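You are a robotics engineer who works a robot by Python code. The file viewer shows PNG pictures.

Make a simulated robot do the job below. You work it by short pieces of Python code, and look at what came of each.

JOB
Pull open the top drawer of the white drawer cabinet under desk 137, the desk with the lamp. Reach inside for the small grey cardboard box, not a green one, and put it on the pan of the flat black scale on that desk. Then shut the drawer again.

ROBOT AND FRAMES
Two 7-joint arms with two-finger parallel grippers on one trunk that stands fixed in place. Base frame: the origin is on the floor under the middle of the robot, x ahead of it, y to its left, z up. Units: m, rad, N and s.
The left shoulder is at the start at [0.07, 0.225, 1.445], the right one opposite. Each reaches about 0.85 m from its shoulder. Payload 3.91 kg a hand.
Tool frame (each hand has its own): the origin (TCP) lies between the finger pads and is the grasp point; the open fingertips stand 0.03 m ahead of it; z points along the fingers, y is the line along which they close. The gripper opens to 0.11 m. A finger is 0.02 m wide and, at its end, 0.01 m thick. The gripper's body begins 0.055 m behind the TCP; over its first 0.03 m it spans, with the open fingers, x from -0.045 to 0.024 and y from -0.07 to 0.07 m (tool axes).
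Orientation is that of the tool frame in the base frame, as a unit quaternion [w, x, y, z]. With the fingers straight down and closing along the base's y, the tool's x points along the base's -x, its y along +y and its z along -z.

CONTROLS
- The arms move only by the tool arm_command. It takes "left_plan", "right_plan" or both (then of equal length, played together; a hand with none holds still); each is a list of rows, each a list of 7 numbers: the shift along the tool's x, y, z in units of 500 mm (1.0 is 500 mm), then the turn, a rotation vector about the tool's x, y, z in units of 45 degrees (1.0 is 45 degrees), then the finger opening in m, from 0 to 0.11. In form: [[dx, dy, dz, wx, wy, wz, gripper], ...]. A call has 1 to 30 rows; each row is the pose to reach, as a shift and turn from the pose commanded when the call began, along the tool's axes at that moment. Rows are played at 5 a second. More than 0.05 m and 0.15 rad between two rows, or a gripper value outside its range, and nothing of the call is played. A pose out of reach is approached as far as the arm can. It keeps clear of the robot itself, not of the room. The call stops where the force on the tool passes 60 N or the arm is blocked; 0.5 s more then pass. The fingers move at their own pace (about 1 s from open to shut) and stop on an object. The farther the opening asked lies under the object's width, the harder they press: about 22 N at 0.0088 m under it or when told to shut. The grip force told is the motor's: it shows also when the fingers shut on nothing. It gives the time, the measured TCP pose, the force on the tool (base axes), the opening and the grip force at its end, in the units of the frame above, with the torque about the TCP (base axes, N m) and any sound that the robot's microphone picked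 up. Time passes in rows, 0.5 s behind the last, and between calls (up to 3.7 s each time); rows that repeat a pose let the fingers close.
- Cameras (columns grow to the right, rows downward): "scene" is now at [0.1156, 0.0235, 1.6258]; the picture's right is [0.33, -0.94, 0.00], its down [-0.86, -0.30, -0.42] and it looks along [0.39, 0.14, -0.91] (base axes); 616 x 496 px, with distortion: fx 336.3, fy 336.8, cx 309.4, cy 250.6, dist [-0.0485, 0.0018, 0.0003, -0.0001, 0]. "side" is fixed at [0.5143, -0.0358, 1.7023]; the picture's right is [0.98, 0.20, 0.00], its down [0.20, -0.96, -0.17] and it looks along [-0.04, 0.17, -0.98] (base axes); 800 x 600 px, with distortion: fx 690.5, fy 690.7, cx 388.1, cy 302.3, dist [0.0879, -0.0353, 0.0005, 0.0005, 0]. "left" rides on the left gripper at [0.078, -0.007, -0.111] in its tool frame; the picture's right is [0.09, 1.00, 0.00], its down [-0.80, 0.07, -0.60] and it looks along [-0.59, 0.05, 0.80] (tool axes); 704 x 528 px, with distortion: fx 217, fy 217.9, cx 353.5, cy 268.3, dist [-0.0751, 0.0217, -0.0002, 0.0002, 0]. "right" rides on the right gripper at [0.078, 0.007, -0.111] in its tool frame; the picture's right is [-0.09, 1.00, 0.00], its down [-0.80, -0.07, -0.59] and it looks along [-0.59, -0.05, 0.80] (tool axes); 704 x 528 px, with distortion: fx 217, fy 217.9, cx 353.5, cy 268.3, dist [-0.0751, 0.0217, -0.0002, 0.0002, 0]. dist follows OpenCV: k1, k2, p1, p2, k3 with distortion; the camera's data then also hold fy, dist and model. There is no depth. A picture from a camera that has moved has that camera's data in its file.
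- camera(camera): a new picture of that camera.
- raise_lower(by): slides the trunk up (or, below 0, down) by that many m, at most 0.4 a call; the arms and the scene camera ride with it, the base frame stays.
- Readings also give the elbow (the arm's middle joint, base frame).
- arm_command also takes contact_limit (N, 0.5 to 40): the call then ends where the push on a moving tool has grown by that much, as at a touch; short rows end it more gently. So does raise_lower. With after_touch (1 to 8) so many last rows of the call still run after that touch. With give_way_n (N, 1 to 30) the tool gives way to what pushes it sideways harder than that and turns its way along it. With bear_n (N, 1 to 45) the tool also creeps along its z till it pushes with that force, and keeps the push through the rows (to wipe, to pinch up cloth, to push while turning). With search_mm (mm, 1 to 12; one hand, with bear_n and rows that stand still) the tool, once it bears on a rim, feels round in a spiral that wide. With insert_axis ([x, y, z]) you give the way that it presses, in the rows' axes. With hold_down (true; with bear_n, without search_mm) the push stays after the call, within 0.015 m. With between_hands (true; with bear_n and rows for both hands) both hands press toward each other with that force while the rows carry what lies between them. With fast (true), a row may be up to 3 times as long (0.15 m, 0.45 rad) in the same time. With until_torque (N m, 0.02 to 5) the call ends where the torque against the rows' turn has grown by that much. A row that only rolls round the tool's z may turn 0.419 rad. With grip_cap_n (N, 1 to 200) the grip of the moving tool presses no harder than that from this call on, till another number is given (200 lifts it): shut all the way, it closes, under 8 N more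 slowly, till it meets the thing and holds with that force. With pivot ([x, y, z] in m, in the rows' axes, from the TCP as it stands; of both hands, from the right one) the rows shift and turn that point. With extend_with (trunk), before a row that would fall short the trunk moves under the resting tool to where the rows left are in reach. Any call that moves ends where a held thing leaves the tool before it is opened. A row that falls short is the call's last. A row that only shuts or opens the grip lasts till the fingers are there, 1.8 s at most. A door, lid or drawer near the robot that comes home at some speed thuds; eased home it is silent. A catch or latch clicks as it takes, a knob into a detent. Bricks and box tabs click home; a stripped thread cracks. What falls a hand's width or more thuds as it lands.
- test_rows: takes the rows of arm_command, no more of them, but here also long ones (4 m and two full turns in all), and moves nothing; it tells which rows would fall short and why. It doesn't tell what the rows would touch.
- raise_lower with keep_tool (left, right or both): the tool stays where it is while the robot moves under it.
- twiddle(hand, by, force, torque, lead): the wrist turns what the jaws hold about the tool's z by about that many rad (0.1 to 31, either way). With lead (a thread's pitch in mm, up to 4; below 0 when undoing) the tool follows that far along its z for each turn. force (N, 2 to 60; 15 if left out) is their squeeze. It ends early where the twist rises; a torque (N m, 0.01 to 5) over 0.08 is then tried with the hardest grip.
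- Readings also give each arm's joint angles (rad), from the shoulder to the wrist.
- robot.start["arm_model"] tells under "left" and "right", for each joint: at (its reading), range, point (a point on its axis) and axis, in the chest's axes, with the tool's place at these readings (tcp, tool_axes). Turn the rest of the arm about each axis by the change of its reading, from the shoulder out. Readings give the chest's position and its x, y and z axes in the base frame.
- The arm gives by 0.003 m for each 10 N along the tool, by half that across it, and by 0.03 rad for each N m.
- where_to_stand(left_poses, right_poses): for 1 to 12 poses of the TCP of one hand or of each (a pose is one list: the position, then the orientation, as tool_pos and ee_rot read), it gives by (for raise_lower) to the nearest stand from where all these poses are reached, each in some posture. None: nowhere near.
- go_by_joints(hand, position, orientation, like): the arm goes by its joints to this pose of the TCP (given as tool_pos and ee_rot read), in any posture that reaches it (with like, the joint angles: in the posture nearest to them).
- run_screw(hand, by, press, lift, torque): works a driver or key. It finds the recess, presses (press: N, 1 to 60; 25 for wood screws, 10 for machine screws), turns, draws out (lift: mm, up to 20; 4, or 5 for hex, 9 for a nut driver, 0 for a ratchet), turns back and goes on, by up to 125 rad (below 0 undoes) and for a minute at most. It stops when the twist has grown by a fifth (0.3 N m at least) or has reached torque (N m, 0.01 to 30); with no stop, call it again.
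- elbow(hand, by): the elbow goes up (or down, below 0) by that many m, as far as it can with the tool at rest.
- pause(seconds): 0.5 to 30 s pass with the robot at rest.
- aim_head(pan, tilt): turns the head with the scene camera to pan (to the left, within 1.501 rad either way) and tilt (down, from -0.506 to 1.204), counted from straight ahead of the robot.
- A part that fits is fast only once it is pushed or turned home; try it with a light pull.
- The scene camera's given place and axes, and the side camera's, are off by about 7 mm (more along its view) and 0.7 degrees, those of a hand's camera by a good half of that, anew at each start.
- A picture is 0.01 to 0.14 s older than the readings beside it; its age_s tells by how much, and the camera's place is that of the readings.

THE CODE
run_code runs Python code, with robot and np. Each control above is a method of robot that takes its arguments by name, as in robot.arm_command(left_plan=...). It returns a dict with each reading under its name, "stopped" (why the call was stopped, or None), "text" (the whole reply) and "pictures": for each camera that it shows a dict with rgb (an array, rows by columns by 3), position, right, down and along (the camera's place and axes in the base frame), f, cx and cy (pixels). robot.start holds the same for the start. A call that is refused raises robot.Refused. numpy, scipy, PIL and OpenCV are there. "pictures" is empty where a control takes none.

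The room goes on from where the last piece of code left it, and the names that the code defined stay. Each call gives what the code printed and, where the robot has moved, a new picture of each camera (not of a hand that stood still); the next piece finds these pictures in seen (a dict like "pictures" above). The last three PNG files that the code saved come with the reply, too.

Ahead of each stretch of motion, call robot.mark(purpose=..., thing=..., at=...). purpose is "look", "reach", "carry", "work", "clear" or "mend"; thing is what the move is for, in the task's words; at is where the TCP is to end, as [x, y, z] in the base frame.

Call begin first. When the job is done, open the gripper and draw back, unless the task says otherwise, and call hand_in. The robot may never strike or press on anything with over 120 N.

Request:
begin()

```text
The code runs in /workdir/runs/start0.
time_s: 0.0
left_tool_pos: [0.3377, 0.2878, 1.0182]
left_ee_rot: [-0.001, 0.0, 1.0, 0.0]
left_ft_force: [-0.3, -0.1, 0.7]
left_torque: [0.04, 0.03, 0.03]
left_finger_gap: 0.11
left_gripper_force: 0.0
left_joint angles: [0.712, 1.216, -1.189, 2.039, -1.288, -0.436, 2.272]
left_elbow: [0.153, 0.5007, 1.3572]
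right_tool_pos: [0.5184, -0.1181, 0.9838]
right_ee_rot: [-0.001, 0.001, 1.0, 0.0]
right_ft_force: [0.0, 1.3, 1.3]
right_torque: [0.0, -0.02, 0.02]
right_finger_gap: 0.1101
right_gripper_force: 0.2
right_joint angles: [0.255, -0.063, -0.204, 1.405, -0.082, -1.665, 0.295]
right_elbow: [0.1641, -0.2029, 1.1597]
trunk travel left (down, up): [-0.94, 0.0]
chest position: [0.0045, 0.0015, 1.445]
chest axes: [[1.0, -0.0002, -0.0033], [0.0002, 1.0, -0.0014], [0.0033, 0.0014, 1.0]]
head pan, tilt: [0.342, 1.138]
at 0 s; pictures: scene, right, left, side
```

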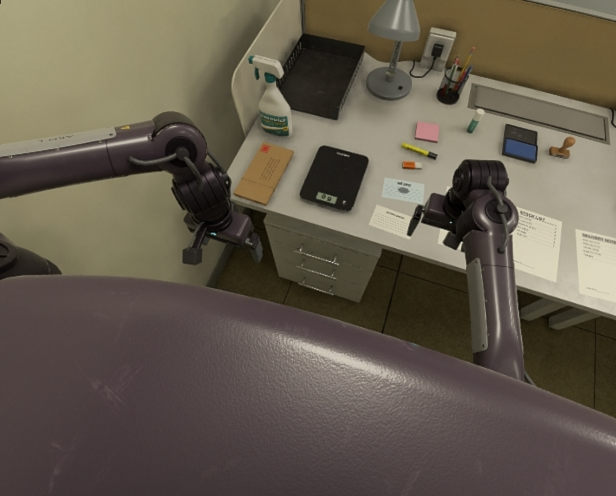

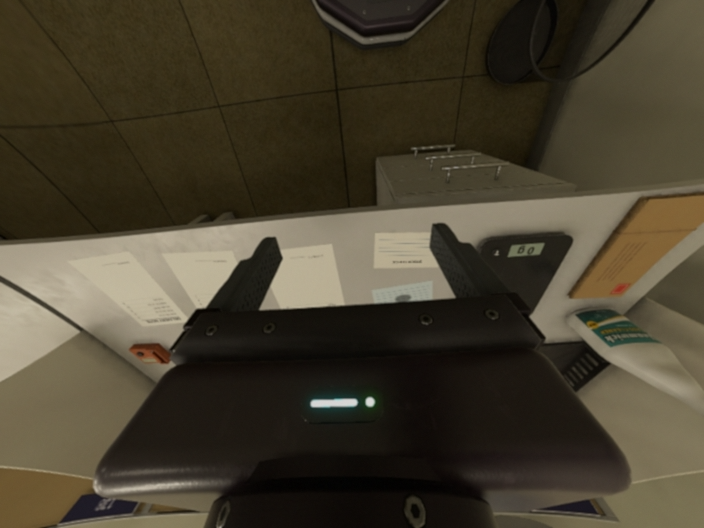

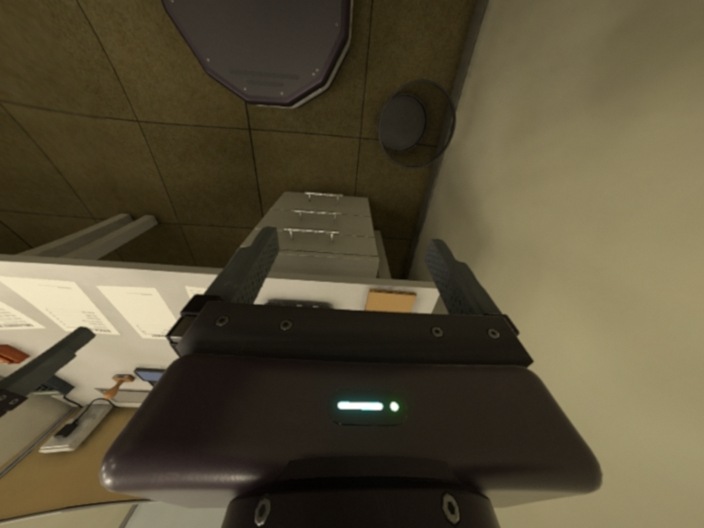

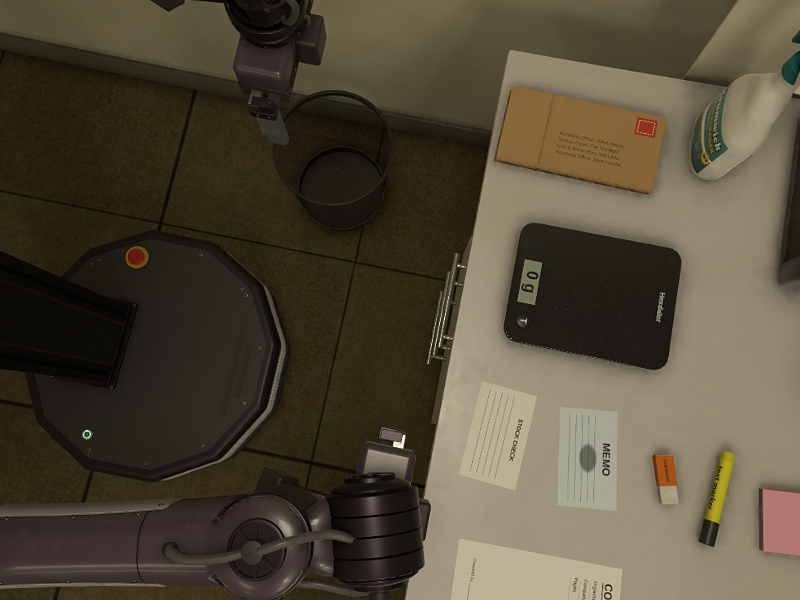

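```python
import cv2, json
from PIL import Image
S=robot.start
print(S.keys())
for k,v in S.items():
    if k not in('pictures','text'): print(k,v)
for k,p in S['pictures'].items():
    print(k,{a:(b if a!='rgb' else b.shape) for a,b in p.items()})
def crop(p,x0,y0,x1,y1,s,name,gain=1.0):
    im=p['rgb'][y0:y1,x0:x1].astype(np.float32)*gain
    im=cv2.resize(np.clip(im,0,255).astype(np.uint8),None,fx=s,fy=s,interpolation=cv2.INTER_CUBIC)
    Image.fromarray(im).save(name)
P0=S['pictures']
crop(P0['scene'],230,130,410,320,5,'a.png',1.3)
crop(P0['right'],360,120,600,260,4,'b.png',1.6)
crop(P0['left'],230,170,450,320,4,'c.png',1.6)
```

```text
dict_keys(['stopped', 'text', 'time_s', 'left_tool_pos', 'left_ee_rot', 'left_ft_force', 'left_torque', 'left_finger_gap', 'left_gripper_force', 'left_joint angles', 'left_elbow', 'right_tool_pos', 'right_ee_rot', 'right_ft_force', 'right_torque', 'right_finger_gap', 'right_gripper_force', 'right_joint angles', 'right_elbow', 'trunk travel left (down, up)', 'chest position', 'chest axes', 'head pan, tilt', 'pictures', 'arm_model'])
stopped None
time_s 0.0
left_tool_pos [0.3377, 0.2878, 1.0182]
left_ee_rot [-0.001, 0.0, 1.0, 0.0]
left_ft_force [-0.3, -0.1, 0.7]
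left_torque [0.04, 0.03, 0.03]
left_finger_gap 0.11
left_gripper_force 0.0
left_joint angles [0.712, 1.216, -1.189, 2.039, -1.288, -0.436, 2.272]
left_elbow [0.153, 0.5007, 1.3572]
right_tool_pos [0.5184, -0.1181, 0.9838]
right_ee_rot [-0.001, 0.001, 1.0, 0.0]
right_ft_force [0.0, 1.3, 1.3]
right_torque [0.0, -0.02, 0.02]
right_finger_gap 0.1101
right_gripper_force 0.2
right_joint angles [0.255, -0.063, -0.204, 1.405, -0.082, -1.665, 0.295]
right_elbow [0.1641, -0.2029, 1.1597]
trunk travel left (down, up) [-0.94, 0.0]
chest position [0.0045, 0.0015, 1.445]
chest axes [[1.0, -0.0002, -0.0033], [0.0002, 1.0, -0.0014], [0.0033, 0.0014, 1.0]]
head pan, tilt [0.342, 1.138]
arm_model {'left': {'at': [0.71244, 1.2158, -1.18927, 2.03802, -1.28735, -0.4372, 2.27312], 'range': [[-1.15192, 2.96706], [-0.40143, 2.56563], [-2.56563, 2.56563], [0.03491, 2.51327], [-1.46608, 1.46608], [-2.00713, 2.00713], [-3.00197, 3.00197]], 'point': [[0.0652, 0.153, 0.0006], [0.0652, 0.223, 0.0007], [0.0857, 0.3075, -0.0228], [0.1507, 0.498, -0.0859], [0.3499, 0.3095, -0.1657], [0.3298, 0.2853, -0.2338], [0.3301, 0.2854, -0.2888]], 'axis': [[0.0, -1.0, -0.0014], [0.7545, -0.0009, 0.6562], [-0.2282, -0.938, 0.2611], [-0.4712, -0.1283, -0.8727], [-0.5875, -0.6923, 0.419], [-0.7634, 0.6459, -0.0031], [-0.0055, -0.0017, 1.0]], 'slides': [False, False, False, False, False, False, False], 'tcp': [0.3308, 0.2857, -0.4238], 'tool_axes': [[-1.0, 0.0, -0.0055], [-0.0001, 1.0, 0.0017], [0.0055, 0.0017, -1.0]]}, 'right': {'at': [0.25482, -0.06266, -0.20438, 1.40534, -0.08186, -1.66522, 0.29496], 'range': [[-1.15192, 2.96706], [-0.40143, 2.56563], [-2.56563, 2.56563], [0.03491, 2.51327], [-1.46608, 1.46608], [-2.00713, 2.00713], [-3.00197, 3.00197]], 'point': [[0.0652, -0.157, 0.0002], [0.0652, -0.227, 0.0001],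 [0.0881, -0.2212, -0.0867], [0.1605, -0.2038, -0.2841], [0.4396, -0.1433, -0.2755], [0.511, -0.1216, -0.268], [0.5113, -0.1215, -0.323]], 'axis': [[0.0, -1.0, -0.0014], [-0.9669, 0.0003, -0.2552], [0.2547, 0.0638, -0.9649], [0.2119, -0.9773, -0.0087], [0.0958, 0.0297, -0.995], [0.2906, -0.9568, -0.0005], [0.0056, 0.0022, -1.0]], 'slides': [False, False, False, False, False, False, False], 'tcp': [0.512, -0.1212, -0.458], 'tool_axes': [[-1.0, 0.0001, -0.0056], [0.0001, 1.0, 0.0022], [0.0056, 0.0022, -1.0]]}}
scene {'position': array([0.1156, 0.0235, 1.6258]), 'right': array([ 3.347e-01, -9.423e-01,  2.000e-04]), 'down': array([-0.8566, -0.3043, -0.4167]), 'along': array([ 0.3927,  0.1393, -0.909 ]), 'f': 336.3, 'cx': 309.4, 'cy': 250.6, 'fy': 336.8, 'dist': array([-0.0485,  0.0018,  0.0003, -0.0001,  0.    ]), 'model': 'radial', 'age_s': 0.051, 'rgb': (496, 616, 3)}
right {'position': array([ 0.44  , -0.111 ,  1.0936]), 'right': array([ 0.0882,  0.9961, -0.0012]), 'down': array([ 0.8019, -0.0703,  0.5932]), 'along': array([ 0.5909, -0.0533, -0.805 ]), 'f': 217.0, 'cx': 353.5, 'cy': 268.3, 'fy': 217.9, 'dist': array([-0.0751,  0.0217, -0.0002,  0.0002,  0.    ]), 'model': 'radial', 'age_s': 0.03, 'rgb': (528, 704, 3)}
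left {'position': array([0.2615, 0.2815, 1.1302]), 'right': array([-0.0876,  0.9961, -0.0019]), 'down': array([0.8017, 0.0716, 0.5935]), 'along': array([ 0.5914,  0.0504, -0.8048]), 'f': 217.0, 'cx': 353.5, 'cy': 268.3, 'fy': 217.9, 'dist': array([-0.0751,  0.0217, -0.0002,  0.0002,  0.    ]), 'model': 'radial', 'age_s': 0.036, 'rgb': (528, 704, 3)}
side {'position': array([ 0.5143, -0.0358,  1.7023]), 'right': array([0.9792, 0.2027, 0.    ]), 'down': array([ 0.1997, -0.9645, -0.1725]), 'along': array([-0.035 ,  0.1689, -0.985 ]), 'f': 690.5, 'cx': 388.1, 'cy': 302.3, 'fy': 690.7, 'dist': array([ 0.0879, -0.0353,  0.0005,  0.0005,  0.    ]), 'model': 'radial', 'age_s': 0.045, 'rgb': (600, 800, 3)}
at 0 s; pictures: a.png, b.png, c.png
```

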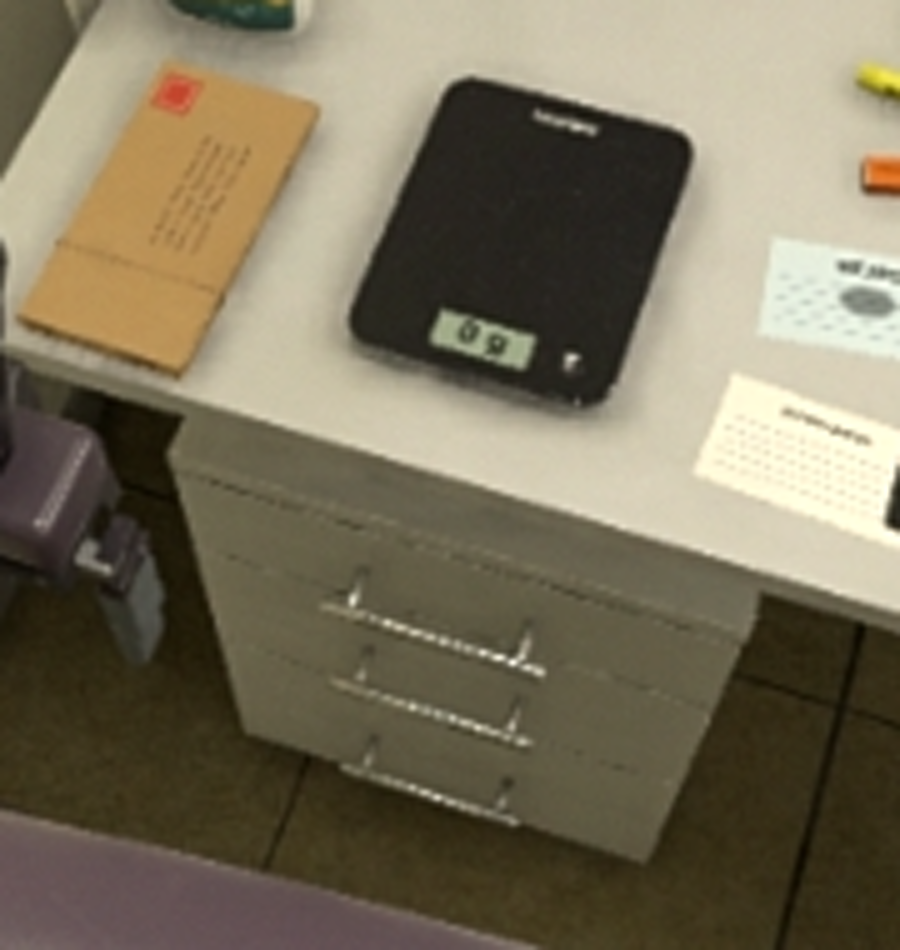

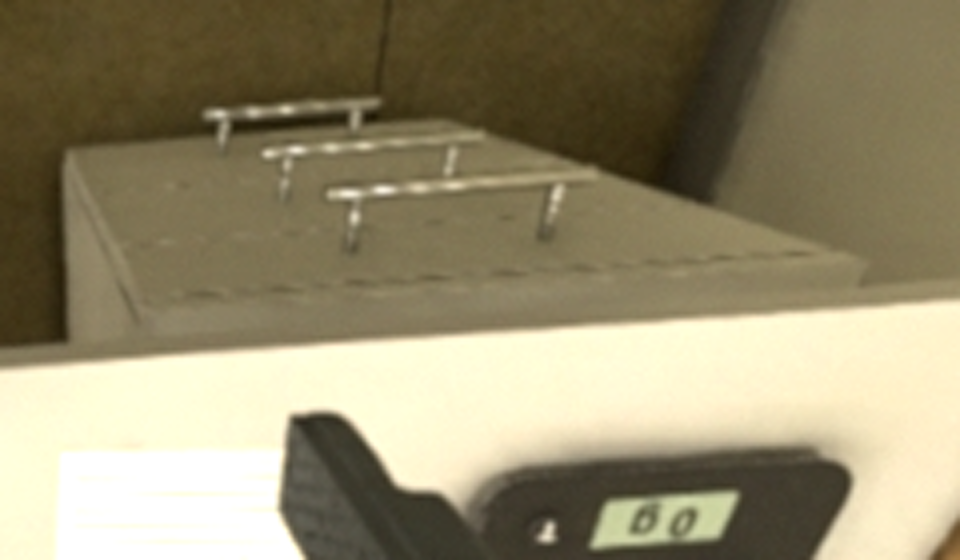

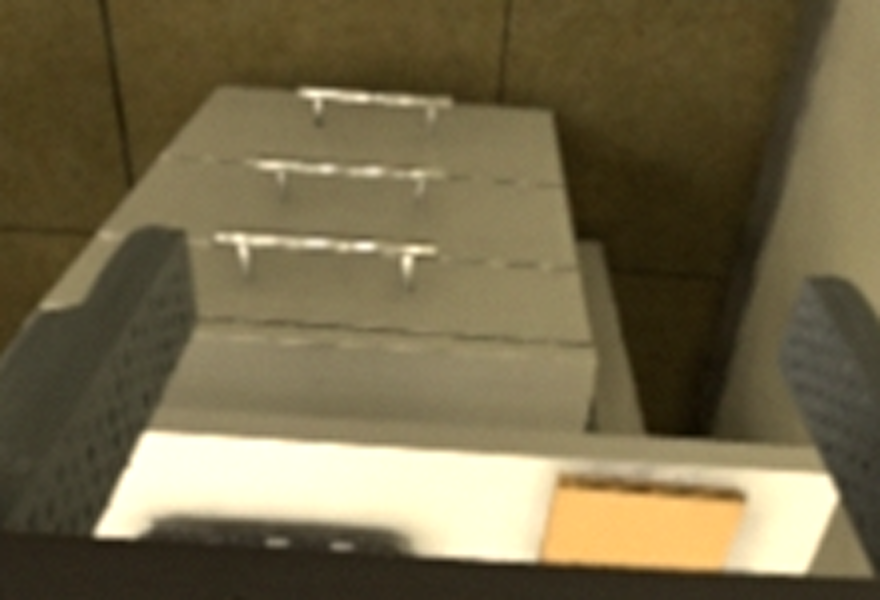

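```python
from scipy.spatial.transform import Rotation as Rot
np.set_printoptions(precision=4,suppress=True)
def Kof(p): return np.array([[p['f'],0,p['cx']],[0,p.get('fy',p['f']),p['cy']],[0,0,1.]])
def Rof(p): return np.array([p['right'],p['down'],p['along']]).T
def ray(p,u,v):
    n=cv2.undistortPointsIter(np.array([[[u,v]]],float),Kof(p),np.array(p['dist'],float),None,None,(3,100,1e-9))[0,0]
    d=Rof(p)@np.array([n[0],n[1],1]); return np.array(p['position'],float),d/np.linalg.norm(d)
def proj(p,X):
    X=np.atleast_2d(np.array(X,float)); c=(X-p['position'])@Rof(p)
    return cv2.projectPoints(c,np.zeros(3),np.zeros(3),Kof(p),np.array(p['dist'],float))[0][:,0]
def tri(obs):
    A=np.zeros((3,3));b=np.zeros(3)
    for p,u,v in obs:
        o,d=ray(p,u,v);M=np.eye(3)-np.outer(d,d);A+=M;b+=M@o
    X=np.linalg.solve(A,b)
    return X,[np.round(proj(p,X)[0]-[u,v],1).tolist() for p,u,v in obs]
def onz(p,u,v,z):
    o,d=ray(p,u,v);return o+d*(z-o[2])/d[2]
def onx(p,u,v,x):
    o,d=ray(p,u,v);return o+d*(x-o[0])/d[0]
def uc(x,y,x0,y0,s): return ((x+.5)/s-.5+x0,(y+.5)/s-.5+y0)
sc,ri,le,si=P0['scene'],P0['right'],P0['left'],P0['side']
A=lambda x,y:(sc,*uc(x,y,230,130,5));B=lambda x,y:(ri,*uc(x,y,360,120,4));C=lambda x,y:(le,*uc(x,y,230,170,4))
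print('h1 L',tri([A(320,606),B(597,174),C(437,249)]))
print('h1 R',tri([A(546,672),B(328,194),C(215,238)]))
print('h2 L',tri([A(332,681),B(485,135),C(445,175)]))
print('h2 R',tri([A(532,742),B(262,154),C(255,165)]))
print('h3 L',tri([A(342,768),B(381,102),C(452,103)]))
print('h3 R',tri([A(519,822),B(203,116),C(298,93)]))
print('post L base',tri([A(361,572),B(545,238),C(407,290)]))
print('post R base',tri([A(529,625),B(351,250),C(247,279)]))
print('cab top L',tri([A(168,458),B(866,261),C(596,352)]))
print('cab top R',tri([A(750,635),B(153,318)]))
print('cab bot L',tri([A(245,735),B(445,119),C(553,112)]))
print('cab bot R',tri([A(647,862),B(66,150),C(220,87)]))
print('env corner',tri([A(20,320),(si,496,0+161),]) )
print('env corner near right',tri([A(182,372),(si,496,161),C(560,482)]))
print('env corner near left',tri([A(20,320),(si,512,87),C(745,495)]))
print('env far right',tri([A(320,104),(si,653,193)]))
print('display',tri([A(482,339),(si,530,282),B(665,520)]))
print('T',tri([A(572,360),(si,523,321.5),B(546,530)]))
crop(si,400,200,720,400,3,'a.png',1.5)
```

```text
h1 L (array([0.5681, 0.2551, 0.5319]), [[-2.9, -0.8], [-1.9, 0.4], [-2.4, -0.1]])
h1 R (array([0.5709, 0.0871, 0.5348]), [[-3.1, -0.5], [-2.3, 1.3], [-2.1, -0.2]])
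h2 L (array([0.5677, 0.2533, 0.3901]), [[-3.1, -0.6], [-1.8, 0.4], [-2.3, 0.2]])
h2 R (array([0.5709, 0.0859, 0.3916]), [[-2.6, -0.3], [-1.8, 0.8], [-1.5, 0.1]])
h3 L (array([0.5673, 0.2514, 0.1892]), [[-2.8, -1.0], [-1.7, -0.2], [-1.8, 0.1]])
h3 R (array([0.5708, 0.0848, 0.1868]), [[-2.8, -0.4], [-1.7, 0.6], [-1.5, 0.2]])
post L base (array([0.6052, 0.2347, 0.5305]), [[-2.2, -0.9], [-1.4, 0.3], [-1.8, -0.5]])
post R base (array([0.6056, 0.1086, 0.5305]), [[-2.6, -1.0], [-1.9, 0.7], [-1.8, -0.6]])
cab top L (array([0.6054, 0.3773, 0.6075]), [[-2.6, -0.3], [-1.9, -0.6], [-2.3, 1.1]])
cab top R (array([ 0.5829, -0.0401,  0.6776]), [[-0.2, -1.4], [-1.1, -2.0]])
cab bot L (array([0.6042, 0.3712, 0.0743]), [[-2.7, -1.1], [-1.3, -0.2], [-1.9, -0.0]])
cab bot R (array([ 0.6121, -0.0369,  0.0612]), [[-3.1, -0.2], [-1.9, 0.8], [-1.3, 0.3]])
env corner (array([0.5859, 0.3953, 0.768 ]), [[12.1, 4.6], [2.7, -27.4]])
env corner near right (array([0.5899, 0.3441, 0.7642]), [[-4.1, -1.4], [-1.5, 7.9], [-1.0, 0.5]])
env corner near left (array([0.5913, 0.4537, 0.7652]), [[-4.4, -1.6], [-2.4, 10.2], [-0.3, 1.1]])
env far right (array([0.8045, 0.333 , 0.7788]), [[-3.1, -2.3], [-3.7, 8.6]])
display (array([0.6626, 0.177 , 0.7777]), [[-3.8, -0.9], [-3.2, 8.4], [0.0, 2.2]])
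T (array([0.6623, 0.1212, 0.7813]), [[-4.0, -0.3], [-3.0, 8.5], [0.2, 2.9]])
at 0 s; pictures: a.png
```

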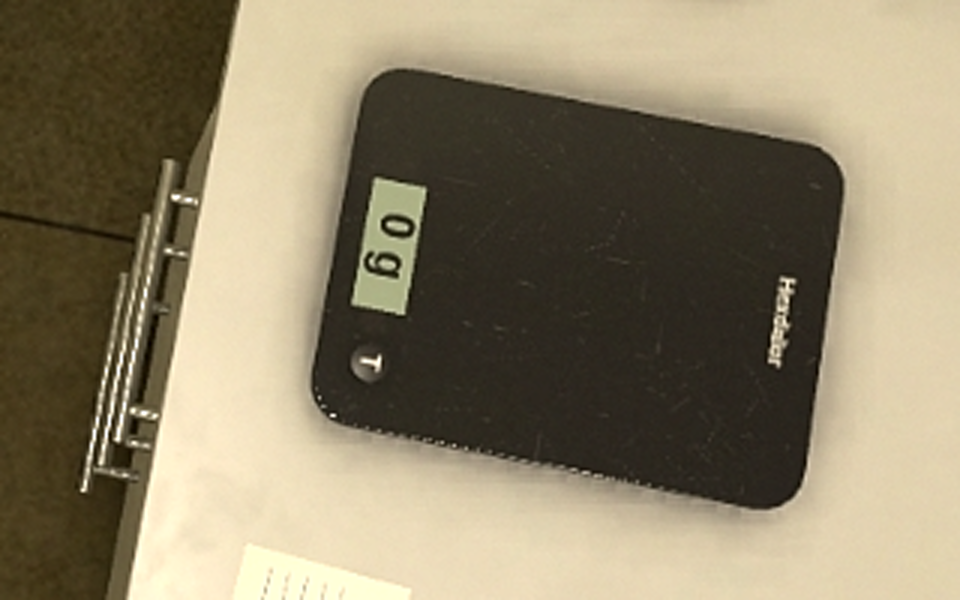

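```python
crop(ri,0,0,704,360,2,'a.png',1.8)
crop(le,0,0,704,400,2,'b.png',1.8)
crop(sc,200,0,616,400,3,'c.png',1.1)
```

```text
at 0 s; pictures: a.png, b.png, c.png
```

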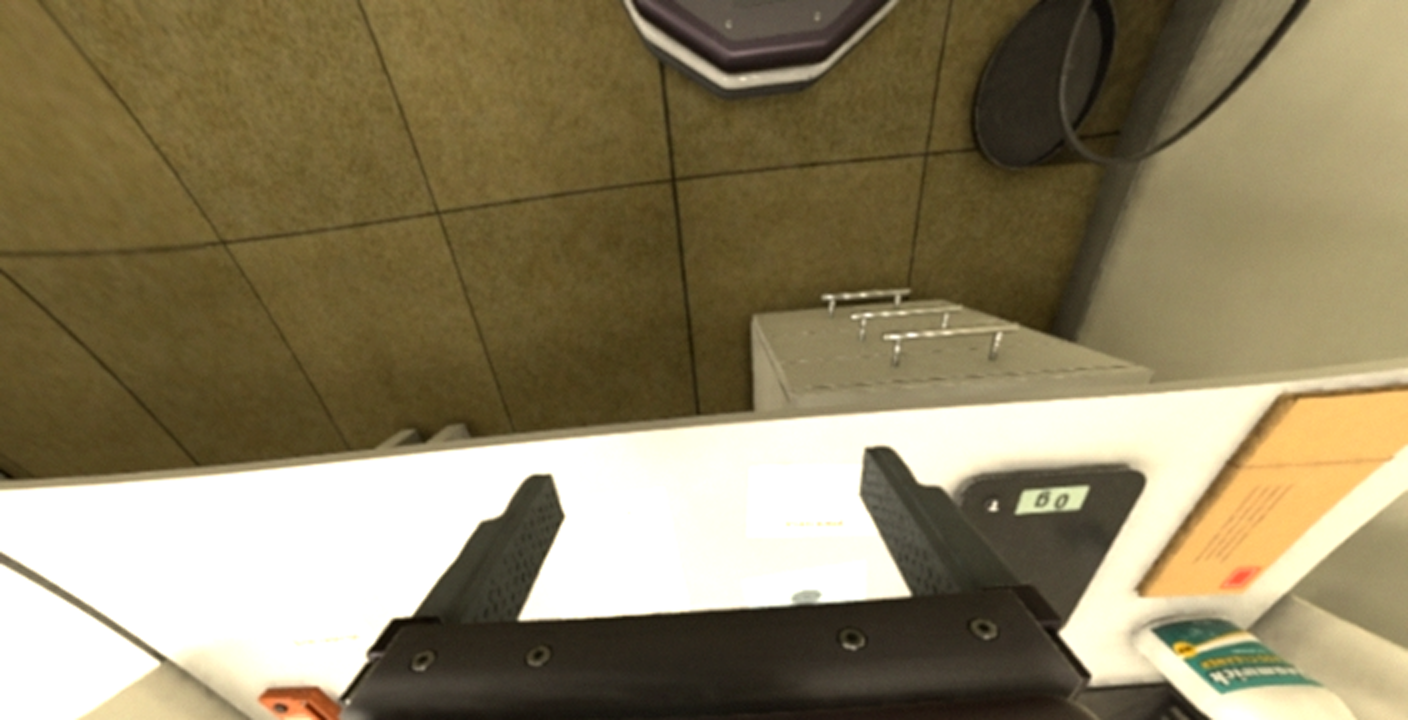

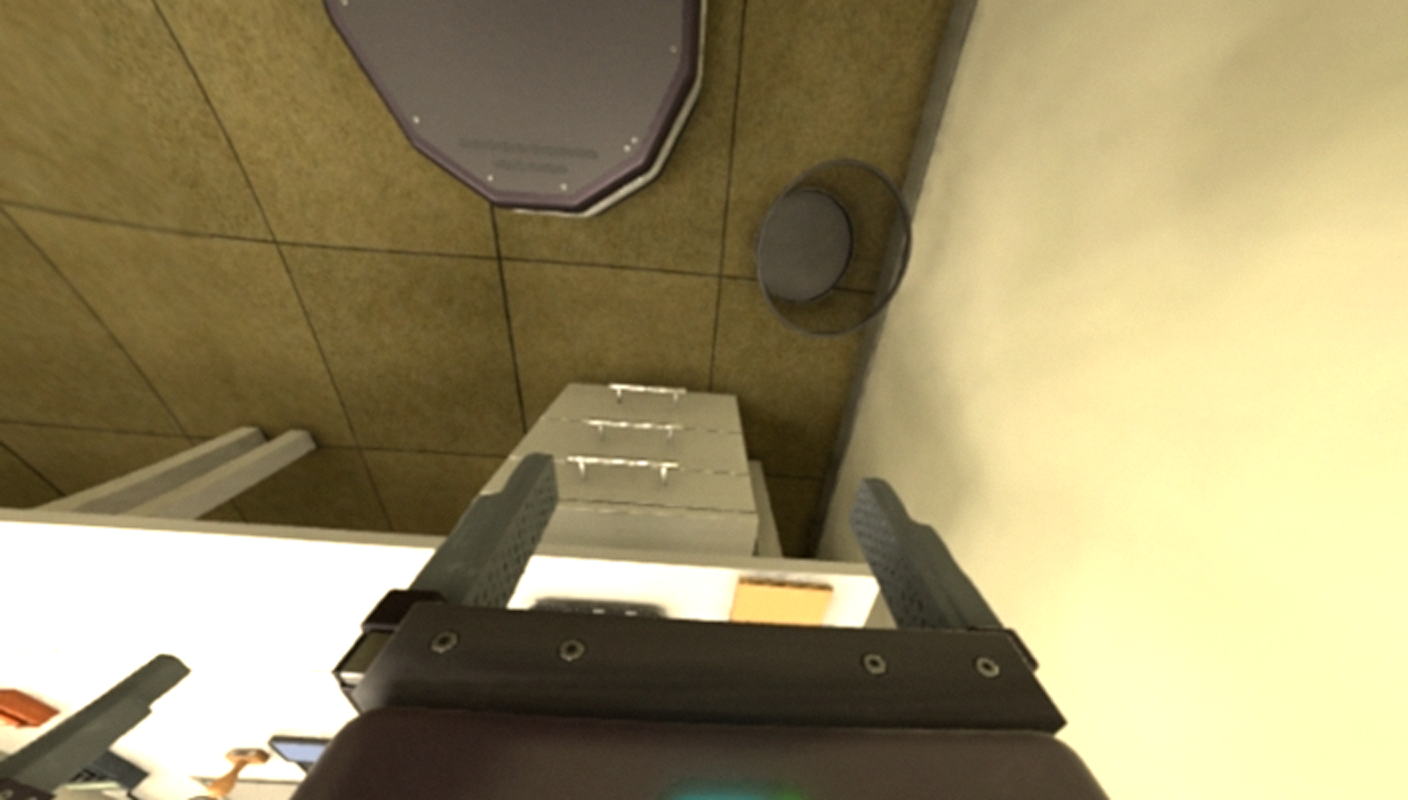

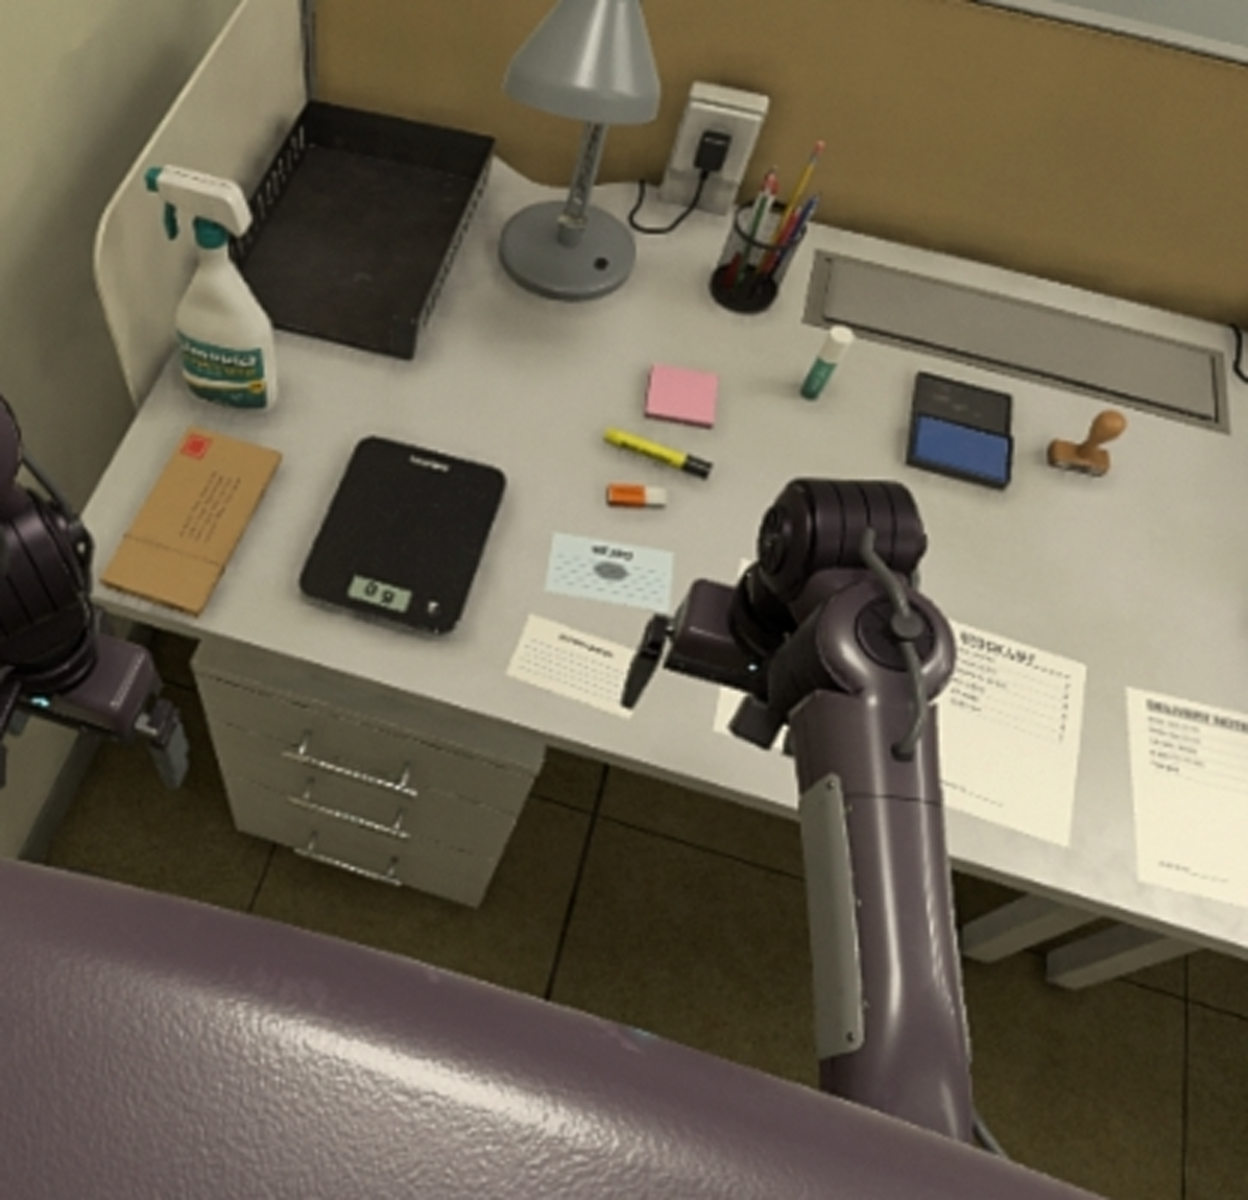

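```python
from scipy.optimize import least_squares
for k in P0: P0[k]['name']=k
D=lambda x,y:(si,*uc(x,y,400,200,3))
R2=lambda x,y:(ri,*uc(x,y,0,0,2));L2=lambda x,y:(le,*uc(x,y,0,0,2));S3=lambda x,y:(sc,*uc(x,y,200,0,3))
pts={
'h1L':[A(320,606),B(597,174),C(437,249),D(170,160)],
'h1R':[A(546,672),B(328,194),C(215,238),D(119,442)],
'h2L':[A(332,681),B(485,135),C(445,175),D(147,214)],
'h2R':[A(532,742),B(262,154),C(255,165),D(102,465)],
'h3L':[A(342,768),B(381,102),C(452,103),D(124,273)],
'h3R':[A(519,822),B(203,116),C(298,93),D(84,492)],
'postL':[A(361,572),B(545,238),C(407,290)],
'postR':[A(529,625),B(351,250),C(247,279)],
'cabTL':[A(168,458),B(866,261),C(596,352)],
'cabBL':[A(245,735),B(445,119),C(553,112)],
'cabBR':[A(647,862),B(66,150),C(220,87)],
'envNR':[A(182,372),(si,496,161),C(560,482),R2(1288,397)],
'envNL':[A(20,320),(si,512,87),C(745,495)],
'envFR':[A(320,104),(si,653,193),R2(1143,596)],
'disp':[A(482,339),D(389,246),B(665,520)],
'T':[A(572,360),D(370,363),B(546,530)],
'f1':[R2(673,179),L2(498,258),(si,313,463)],
'f2':[R2(927,153),L2(721,275),(si,355.5,262)],
'f3':[R2(438,212),L2(276,241)],
'f4':[R2(222,242),L2(2,203)],
'stockNL':[S3(507,674),(si,481,381),B(60,452)],
'memo':[S3(610,571),(si,588,457),R2(806,597)],
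'stamp':[A(176,92),(si,646,127),R2(1241,577)],
'pinkNL':[S3(645,416),(si,759,488)],
}
names=['scene','side','left','right']
CORR={n:np.zeros(6) for n in names}
def fix(p,c=None,name=None):
    name=name or p['name']
    c=CORR[name] if c is None else c
    R=Rof(p);R2_=R@Rot.from_rotvec(c[:3]).as_matrix()
    q=dict(p);q['name']=name;q['position']=np.array(p['position'])+R@c[3:];q['right'],q['down'],q['along']=R2_.T
    return q
def BA(pts,known={}):
    keys=list(pts)
    x0=np.concatenate([np.zeros(24)]+[tri(pts[k])[0] if len(pts[k])>1 else known[k] for k in keys])
    def res(x):
        r=[]
        for i,n in enumerate(names):
            s=(np.radians(.5),.005) if i<2 else (np.radians(.28),.003)
            r+=list(x[6*i:6*i+3]/s[0])+list(x[6*i+3:6*i+6]/s[1])
        for j,k in enumerate(keys):
            X=x[24+3*j:27+3*j]
            for p,u,v in pts[k]:
                i=names.index(p['name'])
                r+=list((proj(fix(p,x[6*i:6*i+6]),X)[0]-[u,v])/.6)
            if k[0]=='f' and k[1].isdigit(): r.append(X[2]/.001)
            if k in known: r+=list((X-known[k])/.001)
        return np.array(r)
    o=least_squares(res,x0,loss='soft_l1')
    for i,n in enumerate(names): CORR[n]=o.x[6*i:6*i+6]; print(n,np.degrees(CORR[n][:3]),CORR[n][3:])
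    out={}
    for j,k in enumerate(keys):
        X=o.x[24+3*j:27+3*j];out[k]=X;print(k,X,[np.round(proj(fix(p),X)[0]-[u,v],1).tolist() for p,u,v in pts[k]])
    return out
W=BA(pts)
fs=fix(si)
for uv in [(509,50),(445,385),(408,598)]: print('desk edge',onz(fs,*uv,W['stockNL'][2]))
for xy in [(372,62),(851,152),(797,517),(303,415)]: print('scale',onz(fs,*D(*xy)[1:],W['disp'][2]))
print('bin',onz(fs,342,187,0),onz(fs,333,148,.3),'wall',onz(fs,440,139,0),onz(fs,100,72,0))
print('base',onz(fs,290,350,.1))
```

```text
scene [ 0.1595 -0.6117  0.1722] [-0.0037  0.002  -0.0005]
side [-0.4006 -0.1811 -0.1349] [-0.0006  0.005  -0.0021]
left [-0.0223  0.0769  0.2226] [ 0.001  -0.0024  0.0007]
right [ 0.096  -0.1537 -0.1577] [-0.      0.0025  0.001 ]
h1L [0.5702 0.2632 0.5214] [[-0.0, -0.3], [-0.1, -0.3], [-0.3, -0.1], [0.2, -0.2]]
h1R [0.5724 0.0937 0.5252] [[-0.3, -0.1], [0.0, 0.3], [0.0, -0.1], [-0.2, 0.1]]
h2L [0.5694 0.2617 0.3771] [[-0.2, 0.1], [-0.1, -0.2], [-0.6, -0.0], [0.2, -0.1]]
h2R [0.5721 0.0931 0.3807] [[0.2, 0.2], [0.6, -0.0], [0.3, 0.1], [-0.0, 0.4]]
h3L [0.5696 0.261  0.1701] [[0.1, -0.2], [-0.1, -0.5], [-0.2, -0.1], [0.2, -0.2]]
h3R [0.572  0.0925 0.172 ] [[0.0, 0.2], [0.4, -0.0], [0.1, 0.1], [0.0, 0.2]]
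postL [0.6086 0.2426 0.5194] [[0.8, -0.6], [0.1, -0.1], [0.2, -0.4]]
postR [0.6078 0.1148 0.5211] [[0.4, -0.6], [0.1, -0.1], [0.1, -0.4]]
cabTL [0.6096 0.388  0.5973] [[0.1, -0.1], [-0.2, -0.8], [0.2, 1.2]]
cabBL [0.6098 0.3862 0.0449] [[-0.1, -0.4], [-0.1, -0.0], [-0.1, -0.3]]
cabBR [ 0.6133 -0.0307  0.0459] [[-0.1, 0.5], [0.1, 0.2], [-0.1, 0.2]]
envNR [0.5882 0.3461 0.7594] [[0.0, 0.3], [-0.0, -0.6], [-0.8, -0.4], [-0.0, 0.4]]
envNL [0.5901 0.4575 0.7609] [[-0.5, -0.1], [-0.1, 0.6], [0.5, 0.2]]
envFR [0.8093 0.3408 0.7635] [[-0.1, -0.2], [-0.5, -0.5], [-1.2, 1.1]]
disp [0.6637 0.1794 0.7709] [[0.1, 0.2], [0.0, -0.0], [0.0, 0.0]]
T [0.6644 0.1241 0.7724] [[-0.3, 0.6], [0.0, 0.1], [0.0, 0.3]]
f1 [ 0.3539 -0.1808  0.    ] [[-0.5, 0.5], [0.5, 0.4], [-0.7, -0.2]]
f2 [0.3501 0.3225 0.0001] [[-0.3, -0.1], [0.0, -0.2], [0.2, -0.2]]
f3 [ 0.3527 -0.6804  0.    ] [[-0.8, -0.4], [0.5, 0.5]]
f4 [ 0.3577 -1.1775 -0.    ] [[0.5, 0.2], [-0.2, -0.2]]
stockNL [0.6265 0.0331 0.7543] [[0.2, 0.2], [0.4, 0.7], [71.1, -0.6]]
memo [ 0.7827 -0.0349  0.7518] [[-0.1, -0.0], [-0.0, -0.0], [-0.1, 0.0]]
stamp [0.7853 0.4336 0.7646] [[-0.1, 0.2], [0.0, 0.0], [-0.0, 0.2]]
pinkNL [ 0.9999 -0.026   0.7566] [[0.0, 0.0], [0.0, -0.0]]
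desk edge [0.5757 0.5171 0.7543]
desk edge [0.5789 0.0184 0.7543]
desk edge [ 0.5834 -0.2566  0.7543]
scale [0.6408 0.2633 0.7709]
scale [0.8595 0.2646 0.7709]
scale [0.8593 0.0953 0.7709]
scale [0.6393 0.0949 0.7709]
bin [0.2739 0.5073 0.    ] [0.2791 0.491  0.3   ] wall [0.4948 0.6852 0.    ] [-0.4055  0.6778  0.    ]
base [0.2551 0.0648 0.1   ]
at 0 s; pictures: none, as the robot has not moved
```

```python
from scipy.spatial.transform import Slerp
from scipy.interpolate import CubicSpline, PchipInterpolator
ST=dict(S)
def upd(r):
    for k,v in r.items():
        if k!='pictures': ST[k]=v
    return r
def q2R(q): return Rot.from_quat([q[1],q[2],q[3],q[0]])
def R2q(R): q=R.as_quat(); return [float(q[3]),float(q[0]),float(q[1]),float(q[2])]
def pose(h): return np.array(ST[h+'_tool_pos'],float),q2R(ST[h+'_ee_rot'])
def rows(h,seq,base=None):
    p0,R0=base or pose(h)
    return [[*map(float,R0.inv().apply(np.array(p)-p0)/.5),*map(float,(R0.inv()*R).as_rotvec()/(np.pi/4)),float(g)] for p,R,g in seq]
def Ryz(y,z):
    z=np.array(z,float);z/=np.linalg.norm(z);y=np.array(y,float);y-=z*(y@z);y/=np.linalg.norm(y)
    return Rot.from_matrix(np.array([np.cross(y,z),y,z]).T)
def Rh(pitch,yaw,s=1):
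    p,a=np.radians([pitch,yaw])
    return Ryz(s*np.array([np.sin(p),0,np.cos(p)]),np.cos(a)*np.array([np.cos(p),0,-np.sin(p)])+np.sin(a)*np.array([0,1,0]))
def Rd(tilt,yaw=0):
    t=np.radians(tilt)
    return Rot.from_euler('z',yaw,degrees=True)*Ryz([0,1,0],[np.sin(t),0,-np.cos(t)])
AM=S['arm_model']
def FK(h,q,cz=1.445):
    m=AM[h];R=np.eye(3);t=np.zeros(3);P=[]
    for i in range(7):
        pt=np.array(m['point'][i]);P.append(R@pt+t)
        Ri=Rot.from_rotvec(np.array(m['axis'][i])*(q[i]-m['at'][i])).as_matrix()
        t=t+R@(pt-Ri@pt);R=R@Ri
    CA=np.array(S['chest axes']).T;c=np.array([0.0045,0.0015,cz])
    return CA@(R@np.array(m['tcp'])+t)+c,Rot.from_matrix(CA@R@np.array(m['tool_axes']).T),np.array(P)@CA.T+c
def IK(h,p,R,q0,cz):
    rg=np.array(AM[h]['range']);q0=np.clip(q0,rg[:,0]+1e-3,rg[:,1]-1e-3)
    def f(q):
        a,b,_=FK(h,q,cz);return np.r_[(a-p)*10,(b*R.inv()).as_rotvec()*3,(q-q0)*.02]
    o=least_squares(f,q0,bounds=(rg[:,0],rg[:,1]));return o.x,np.linalg.norm(o.fun[:6])
print(FK('right',S['right_joint angles'])[0],FK('left',S['left_joint angles'])[0])
for pitch,yaw in [(15,20),(25,20),(25,30),(35,20),(35,30)]:
  for s in (1,):
    R=Rh(pitch,yaw,s)
    print(pitch,yaw,s,'toolx',R.as_matrix()[:,0])
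    seq=[([x,.175,.527+.4],R,.05) for x in (.46,.56,.45,.35,.28,.22,.18)]
    print(robot.test_rows(right_plan=rows('right',seq))['text'])
    print(robot.where_to_stand(right_poses=[[x,.175,.527,*R2q(R)] for x in (.56,.4,.25)],left_poses=[[.76,.18,.8,*R2q(Rd(30))],[.45,.2,.49,*R2q(Rd(30))],[.45,.2,.85,*R2q(Rd(30))]])['text'])
    q=np.array(S['right_joint angles'])
    for p,R_,g in seq:
        q,e=IK('right',np.array(p),R_,q,1.445);print('  ',p[0],q.round(2),round(e,3),FK('right',q,1.045)[2][3].round(2))
```

```text
[ 0.515  -0.1204  0.9855] [0.3335 0.2863 1.0198]
15 20 1 toolx [-0.3304  0.9397  0.0885]
right hand would fall short: row 1, 2, 3, 4, 5, 6, 7 (row 1: the arm would meet the robot's body; short by 0.043 m and 0.262 rad; no clear posture reaches the last pose from here; it does with the tool turned by [-0.175, 0.489, 0.052] rad about the base axes; with extend_with the robot looks for a place from which the rows are in reach)
by: -0.6
   0.46 [-0.03 -0.4  -0.6   0.81  0.35  0.38  1.51] 0.002 [ 0.08 -0.1   0.77]
   0.56 [ 0.39 -0.4  -0.91  0.4   0.55  0.23  2.06] 0.152 [ 0.18 -0.09  0.8 ]
   0.45 [ 0.1  -0.3  -1.05  0.73  0.72  0.19  1.97] 0.0 [ 0.11 -0.12  0.77]
   0.35 [-0.11 -0.22 -1.18  0.92  0.86  0.22  1.91] 0.0 [ 0.05 -0.14  0.76]
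   0.28 [-0.24 -0.2  -1.24  0.95  0.95  0.29  1.89] 0.0 [ 0.01 -0.15  0.76]
   0.22 [-0.34 -0.2  -1.28  0.93  1.03  0.37  1.89] 0.0 [-0.02 -0.15  0.77]
   0.18 [-0.41 -0.22 -1.3   0.88  1.08  0.45  1.91] 0.0 [-0.04 -0.14  0.78]
25 20 1 toolx [-0.31    0.9397  0.1445]
right hand would fall short: row 1, 2, 6, 7 (row 1: the arm would meet the robot's body; short by 0.034 m and 0.192 rad; no clear posture reaches the last pose from here; it does with the tool turned by [-0.087, 0.244, 0.035] rad about the base axes; with extend_with the robot looks for a place from which the rows are in reach)
by: -0.5
   0.46 [-0.09 -0.4  -0.58  0.97  0.33  0.13  1.49] 0.001 [ 0.06 -0.1   0.77]
   0.56 [ 0.41 -0.4  -0.88  0.46  0.47  0.04  2.07] 0.004 [ 0.19 -0.09  0.8 ]
   0.45 [ 0.08 -0.23 -1.04  0.93  0.63 -0.06  1.95] 0.0 [ 0.1  -0.14  0.76]
   0.35 [-0.12 -0.16 -1.17  1.1   0.78 -0.02  1.88] 0.0 [ 0.04 -0.16  0.75]
   0.28 [-0.25 -0.13 -1.24  1.14  0.88  0.05  1.85] 0.0 [ 0.   -0.17  0.76]
   0.22 [-0.35 -0.13 -1.3   1.13  0.97  0.13  1.85] 0.0 [-0.03 -0.17  0.77]
   0.18 [-0.42 -0.13 -1.34  1.09  1.02  0.19  1.85] 0.0 [-0.05 -0.17  0.77]
25 30 1 toolx [-0.4532  0.866   0.2113]
right hand would fall short: row 1, 7 (row 1: the arm would meet the robot's body; short by 0.043 m and 0.227 rad; no clear posture reaches the last pose from here; it does with the tool turned by [-0.122, 0.227, 0.052] rad about the base axes; with extend_with the robot looks for a place from which the rows are in reach)
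by: -0.6
   0.46 [-0.13 -0.4  -0.38  1.04 -0.03  0.08  1.33] 0.001 [ 0.05 -0.1   0.77]
   0.56 [ 0.29 -0.4  -0.37  0.62  0.01  0.14  1.54] 0.0 [ 0.17 -0.1   0.79]
   0.45 [-0.13 -0.33 -0.51  1.06  0.06  0.08  1.46] 0.0 [ 0.05 -0.12  0.76]
   0.35 [-0.4  -0.27 -0.62  1.26  0.12  0.15  1.4 ] 0.0 [-0.03 -0.14  0.77]
   0.28 [-0.55 -0.22 -0.69  1.32  0.16  0.24  1.36] 0.0 [-0.07 -0.15  0.79]
   0.22 [-0.67 -0.19 -0.74  1.34  0.19  0.33  1.33] 0.0 [-0.1  -0.16  0.81]
   0.18 [-0.74 -0.17 -0.77  1.33  0.2   0.4   1.32] 0.0 [-0.12 -0.16  0.82]
35 20 1 toolx [-0.2802  0.9397  0.1962]
right hand would fall short: row 1, 7 (row 1: the arm would meet the robot's body; short by 0.025 m and 0.14 rad; no clear posture reaches the last pose from here; it does with the tool turned by [-0.07, 0.244, 0.052] rad about the base axes; with extend_with the robot looks for a place from which the rows are in reach)
by: -0.5
   0.46 [-0.09 -0.4  -0.59  1.06  0.35 -0.12  1.52] 0.001 [ 0.06 -0.1   0.77]
   0.56 [ 0.33 -0.4  -0.64  0.65  0.32 -0.14  1.84] 0.001 [ 0.17 -0.1   0.79]
   0.45 [-0.02 -0.28 -0.81  1.07  0.47 -0.2   1.74] 0.0 [ 0.08 -0.13  0.76]
   0.35 [-0.25 -0.2  -0.95  1.25  0.6  -0.14  1.69] 0.0 [ 0.01 -0.15  0.76]
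   0.28 [-0.39 -0.16 -1.04  1.3   0.69 -0.06  1.66] 0.0 [-0.03 -0.16  0.77]
   0.22 [-0.49 -0.14 -1.1   1.31  0.76  0.03  1.66] 0.0 [-0.06 -0.17  0.78]
   0.18 [-0.56 -0.13 -1.14  1.3   0.8   0.1   1.67] 0.0 [-0.08 -0.17  0.79]
35 30 1 toolx [-0.4096  0.866   0.2868]
right hand would fall short: row 1 (row 1: the arm would meet the robot's body; short by 0.037 m and 0.192 rad; another posture of the arm reaches the last pose; with extend_with the robot looks for a place from which the rows are in reach)
by: -0.6
   0.46 [-0.13 -0.4  -0.4   1.12  0.02 -0.15  1.43] 0.0 [ 0.05 -0.1   0.77]
   0.56 [ 0.27 -0.4  -0.36  0.72  0.   -0.1   1.61] 0.0 [ 0.16 -0.1   0.79]
   0.45 [-0.13 -0.33 -0.51  1.14  0.08 -0.15  1.53] 0.0 [ 0.05 -0.12  0.77]
   0.35 [-0.4  -0.27 -0.64  1.34  0.15 -0.08  1.47] 0.0 [-0.03 -0.14  0.78]
   0.28 [-0.57 -0.22 -0.71  1.42  0.2   0.01  1.44] 0.0 [-0.07 -0.15  0.79]
   0.22 [-0.69 -0.18 -0.77  1.44  0.24  0.1   1.41] 0.0 [-0.1  -0.16  0.81]
   0.18 [-0.76 -0.15 -0.8   1.44  0.26  0.18  1.4 ] 0.0 [-0.12 -0.17  0.82]
at 0 s; pictures: scene, side
```

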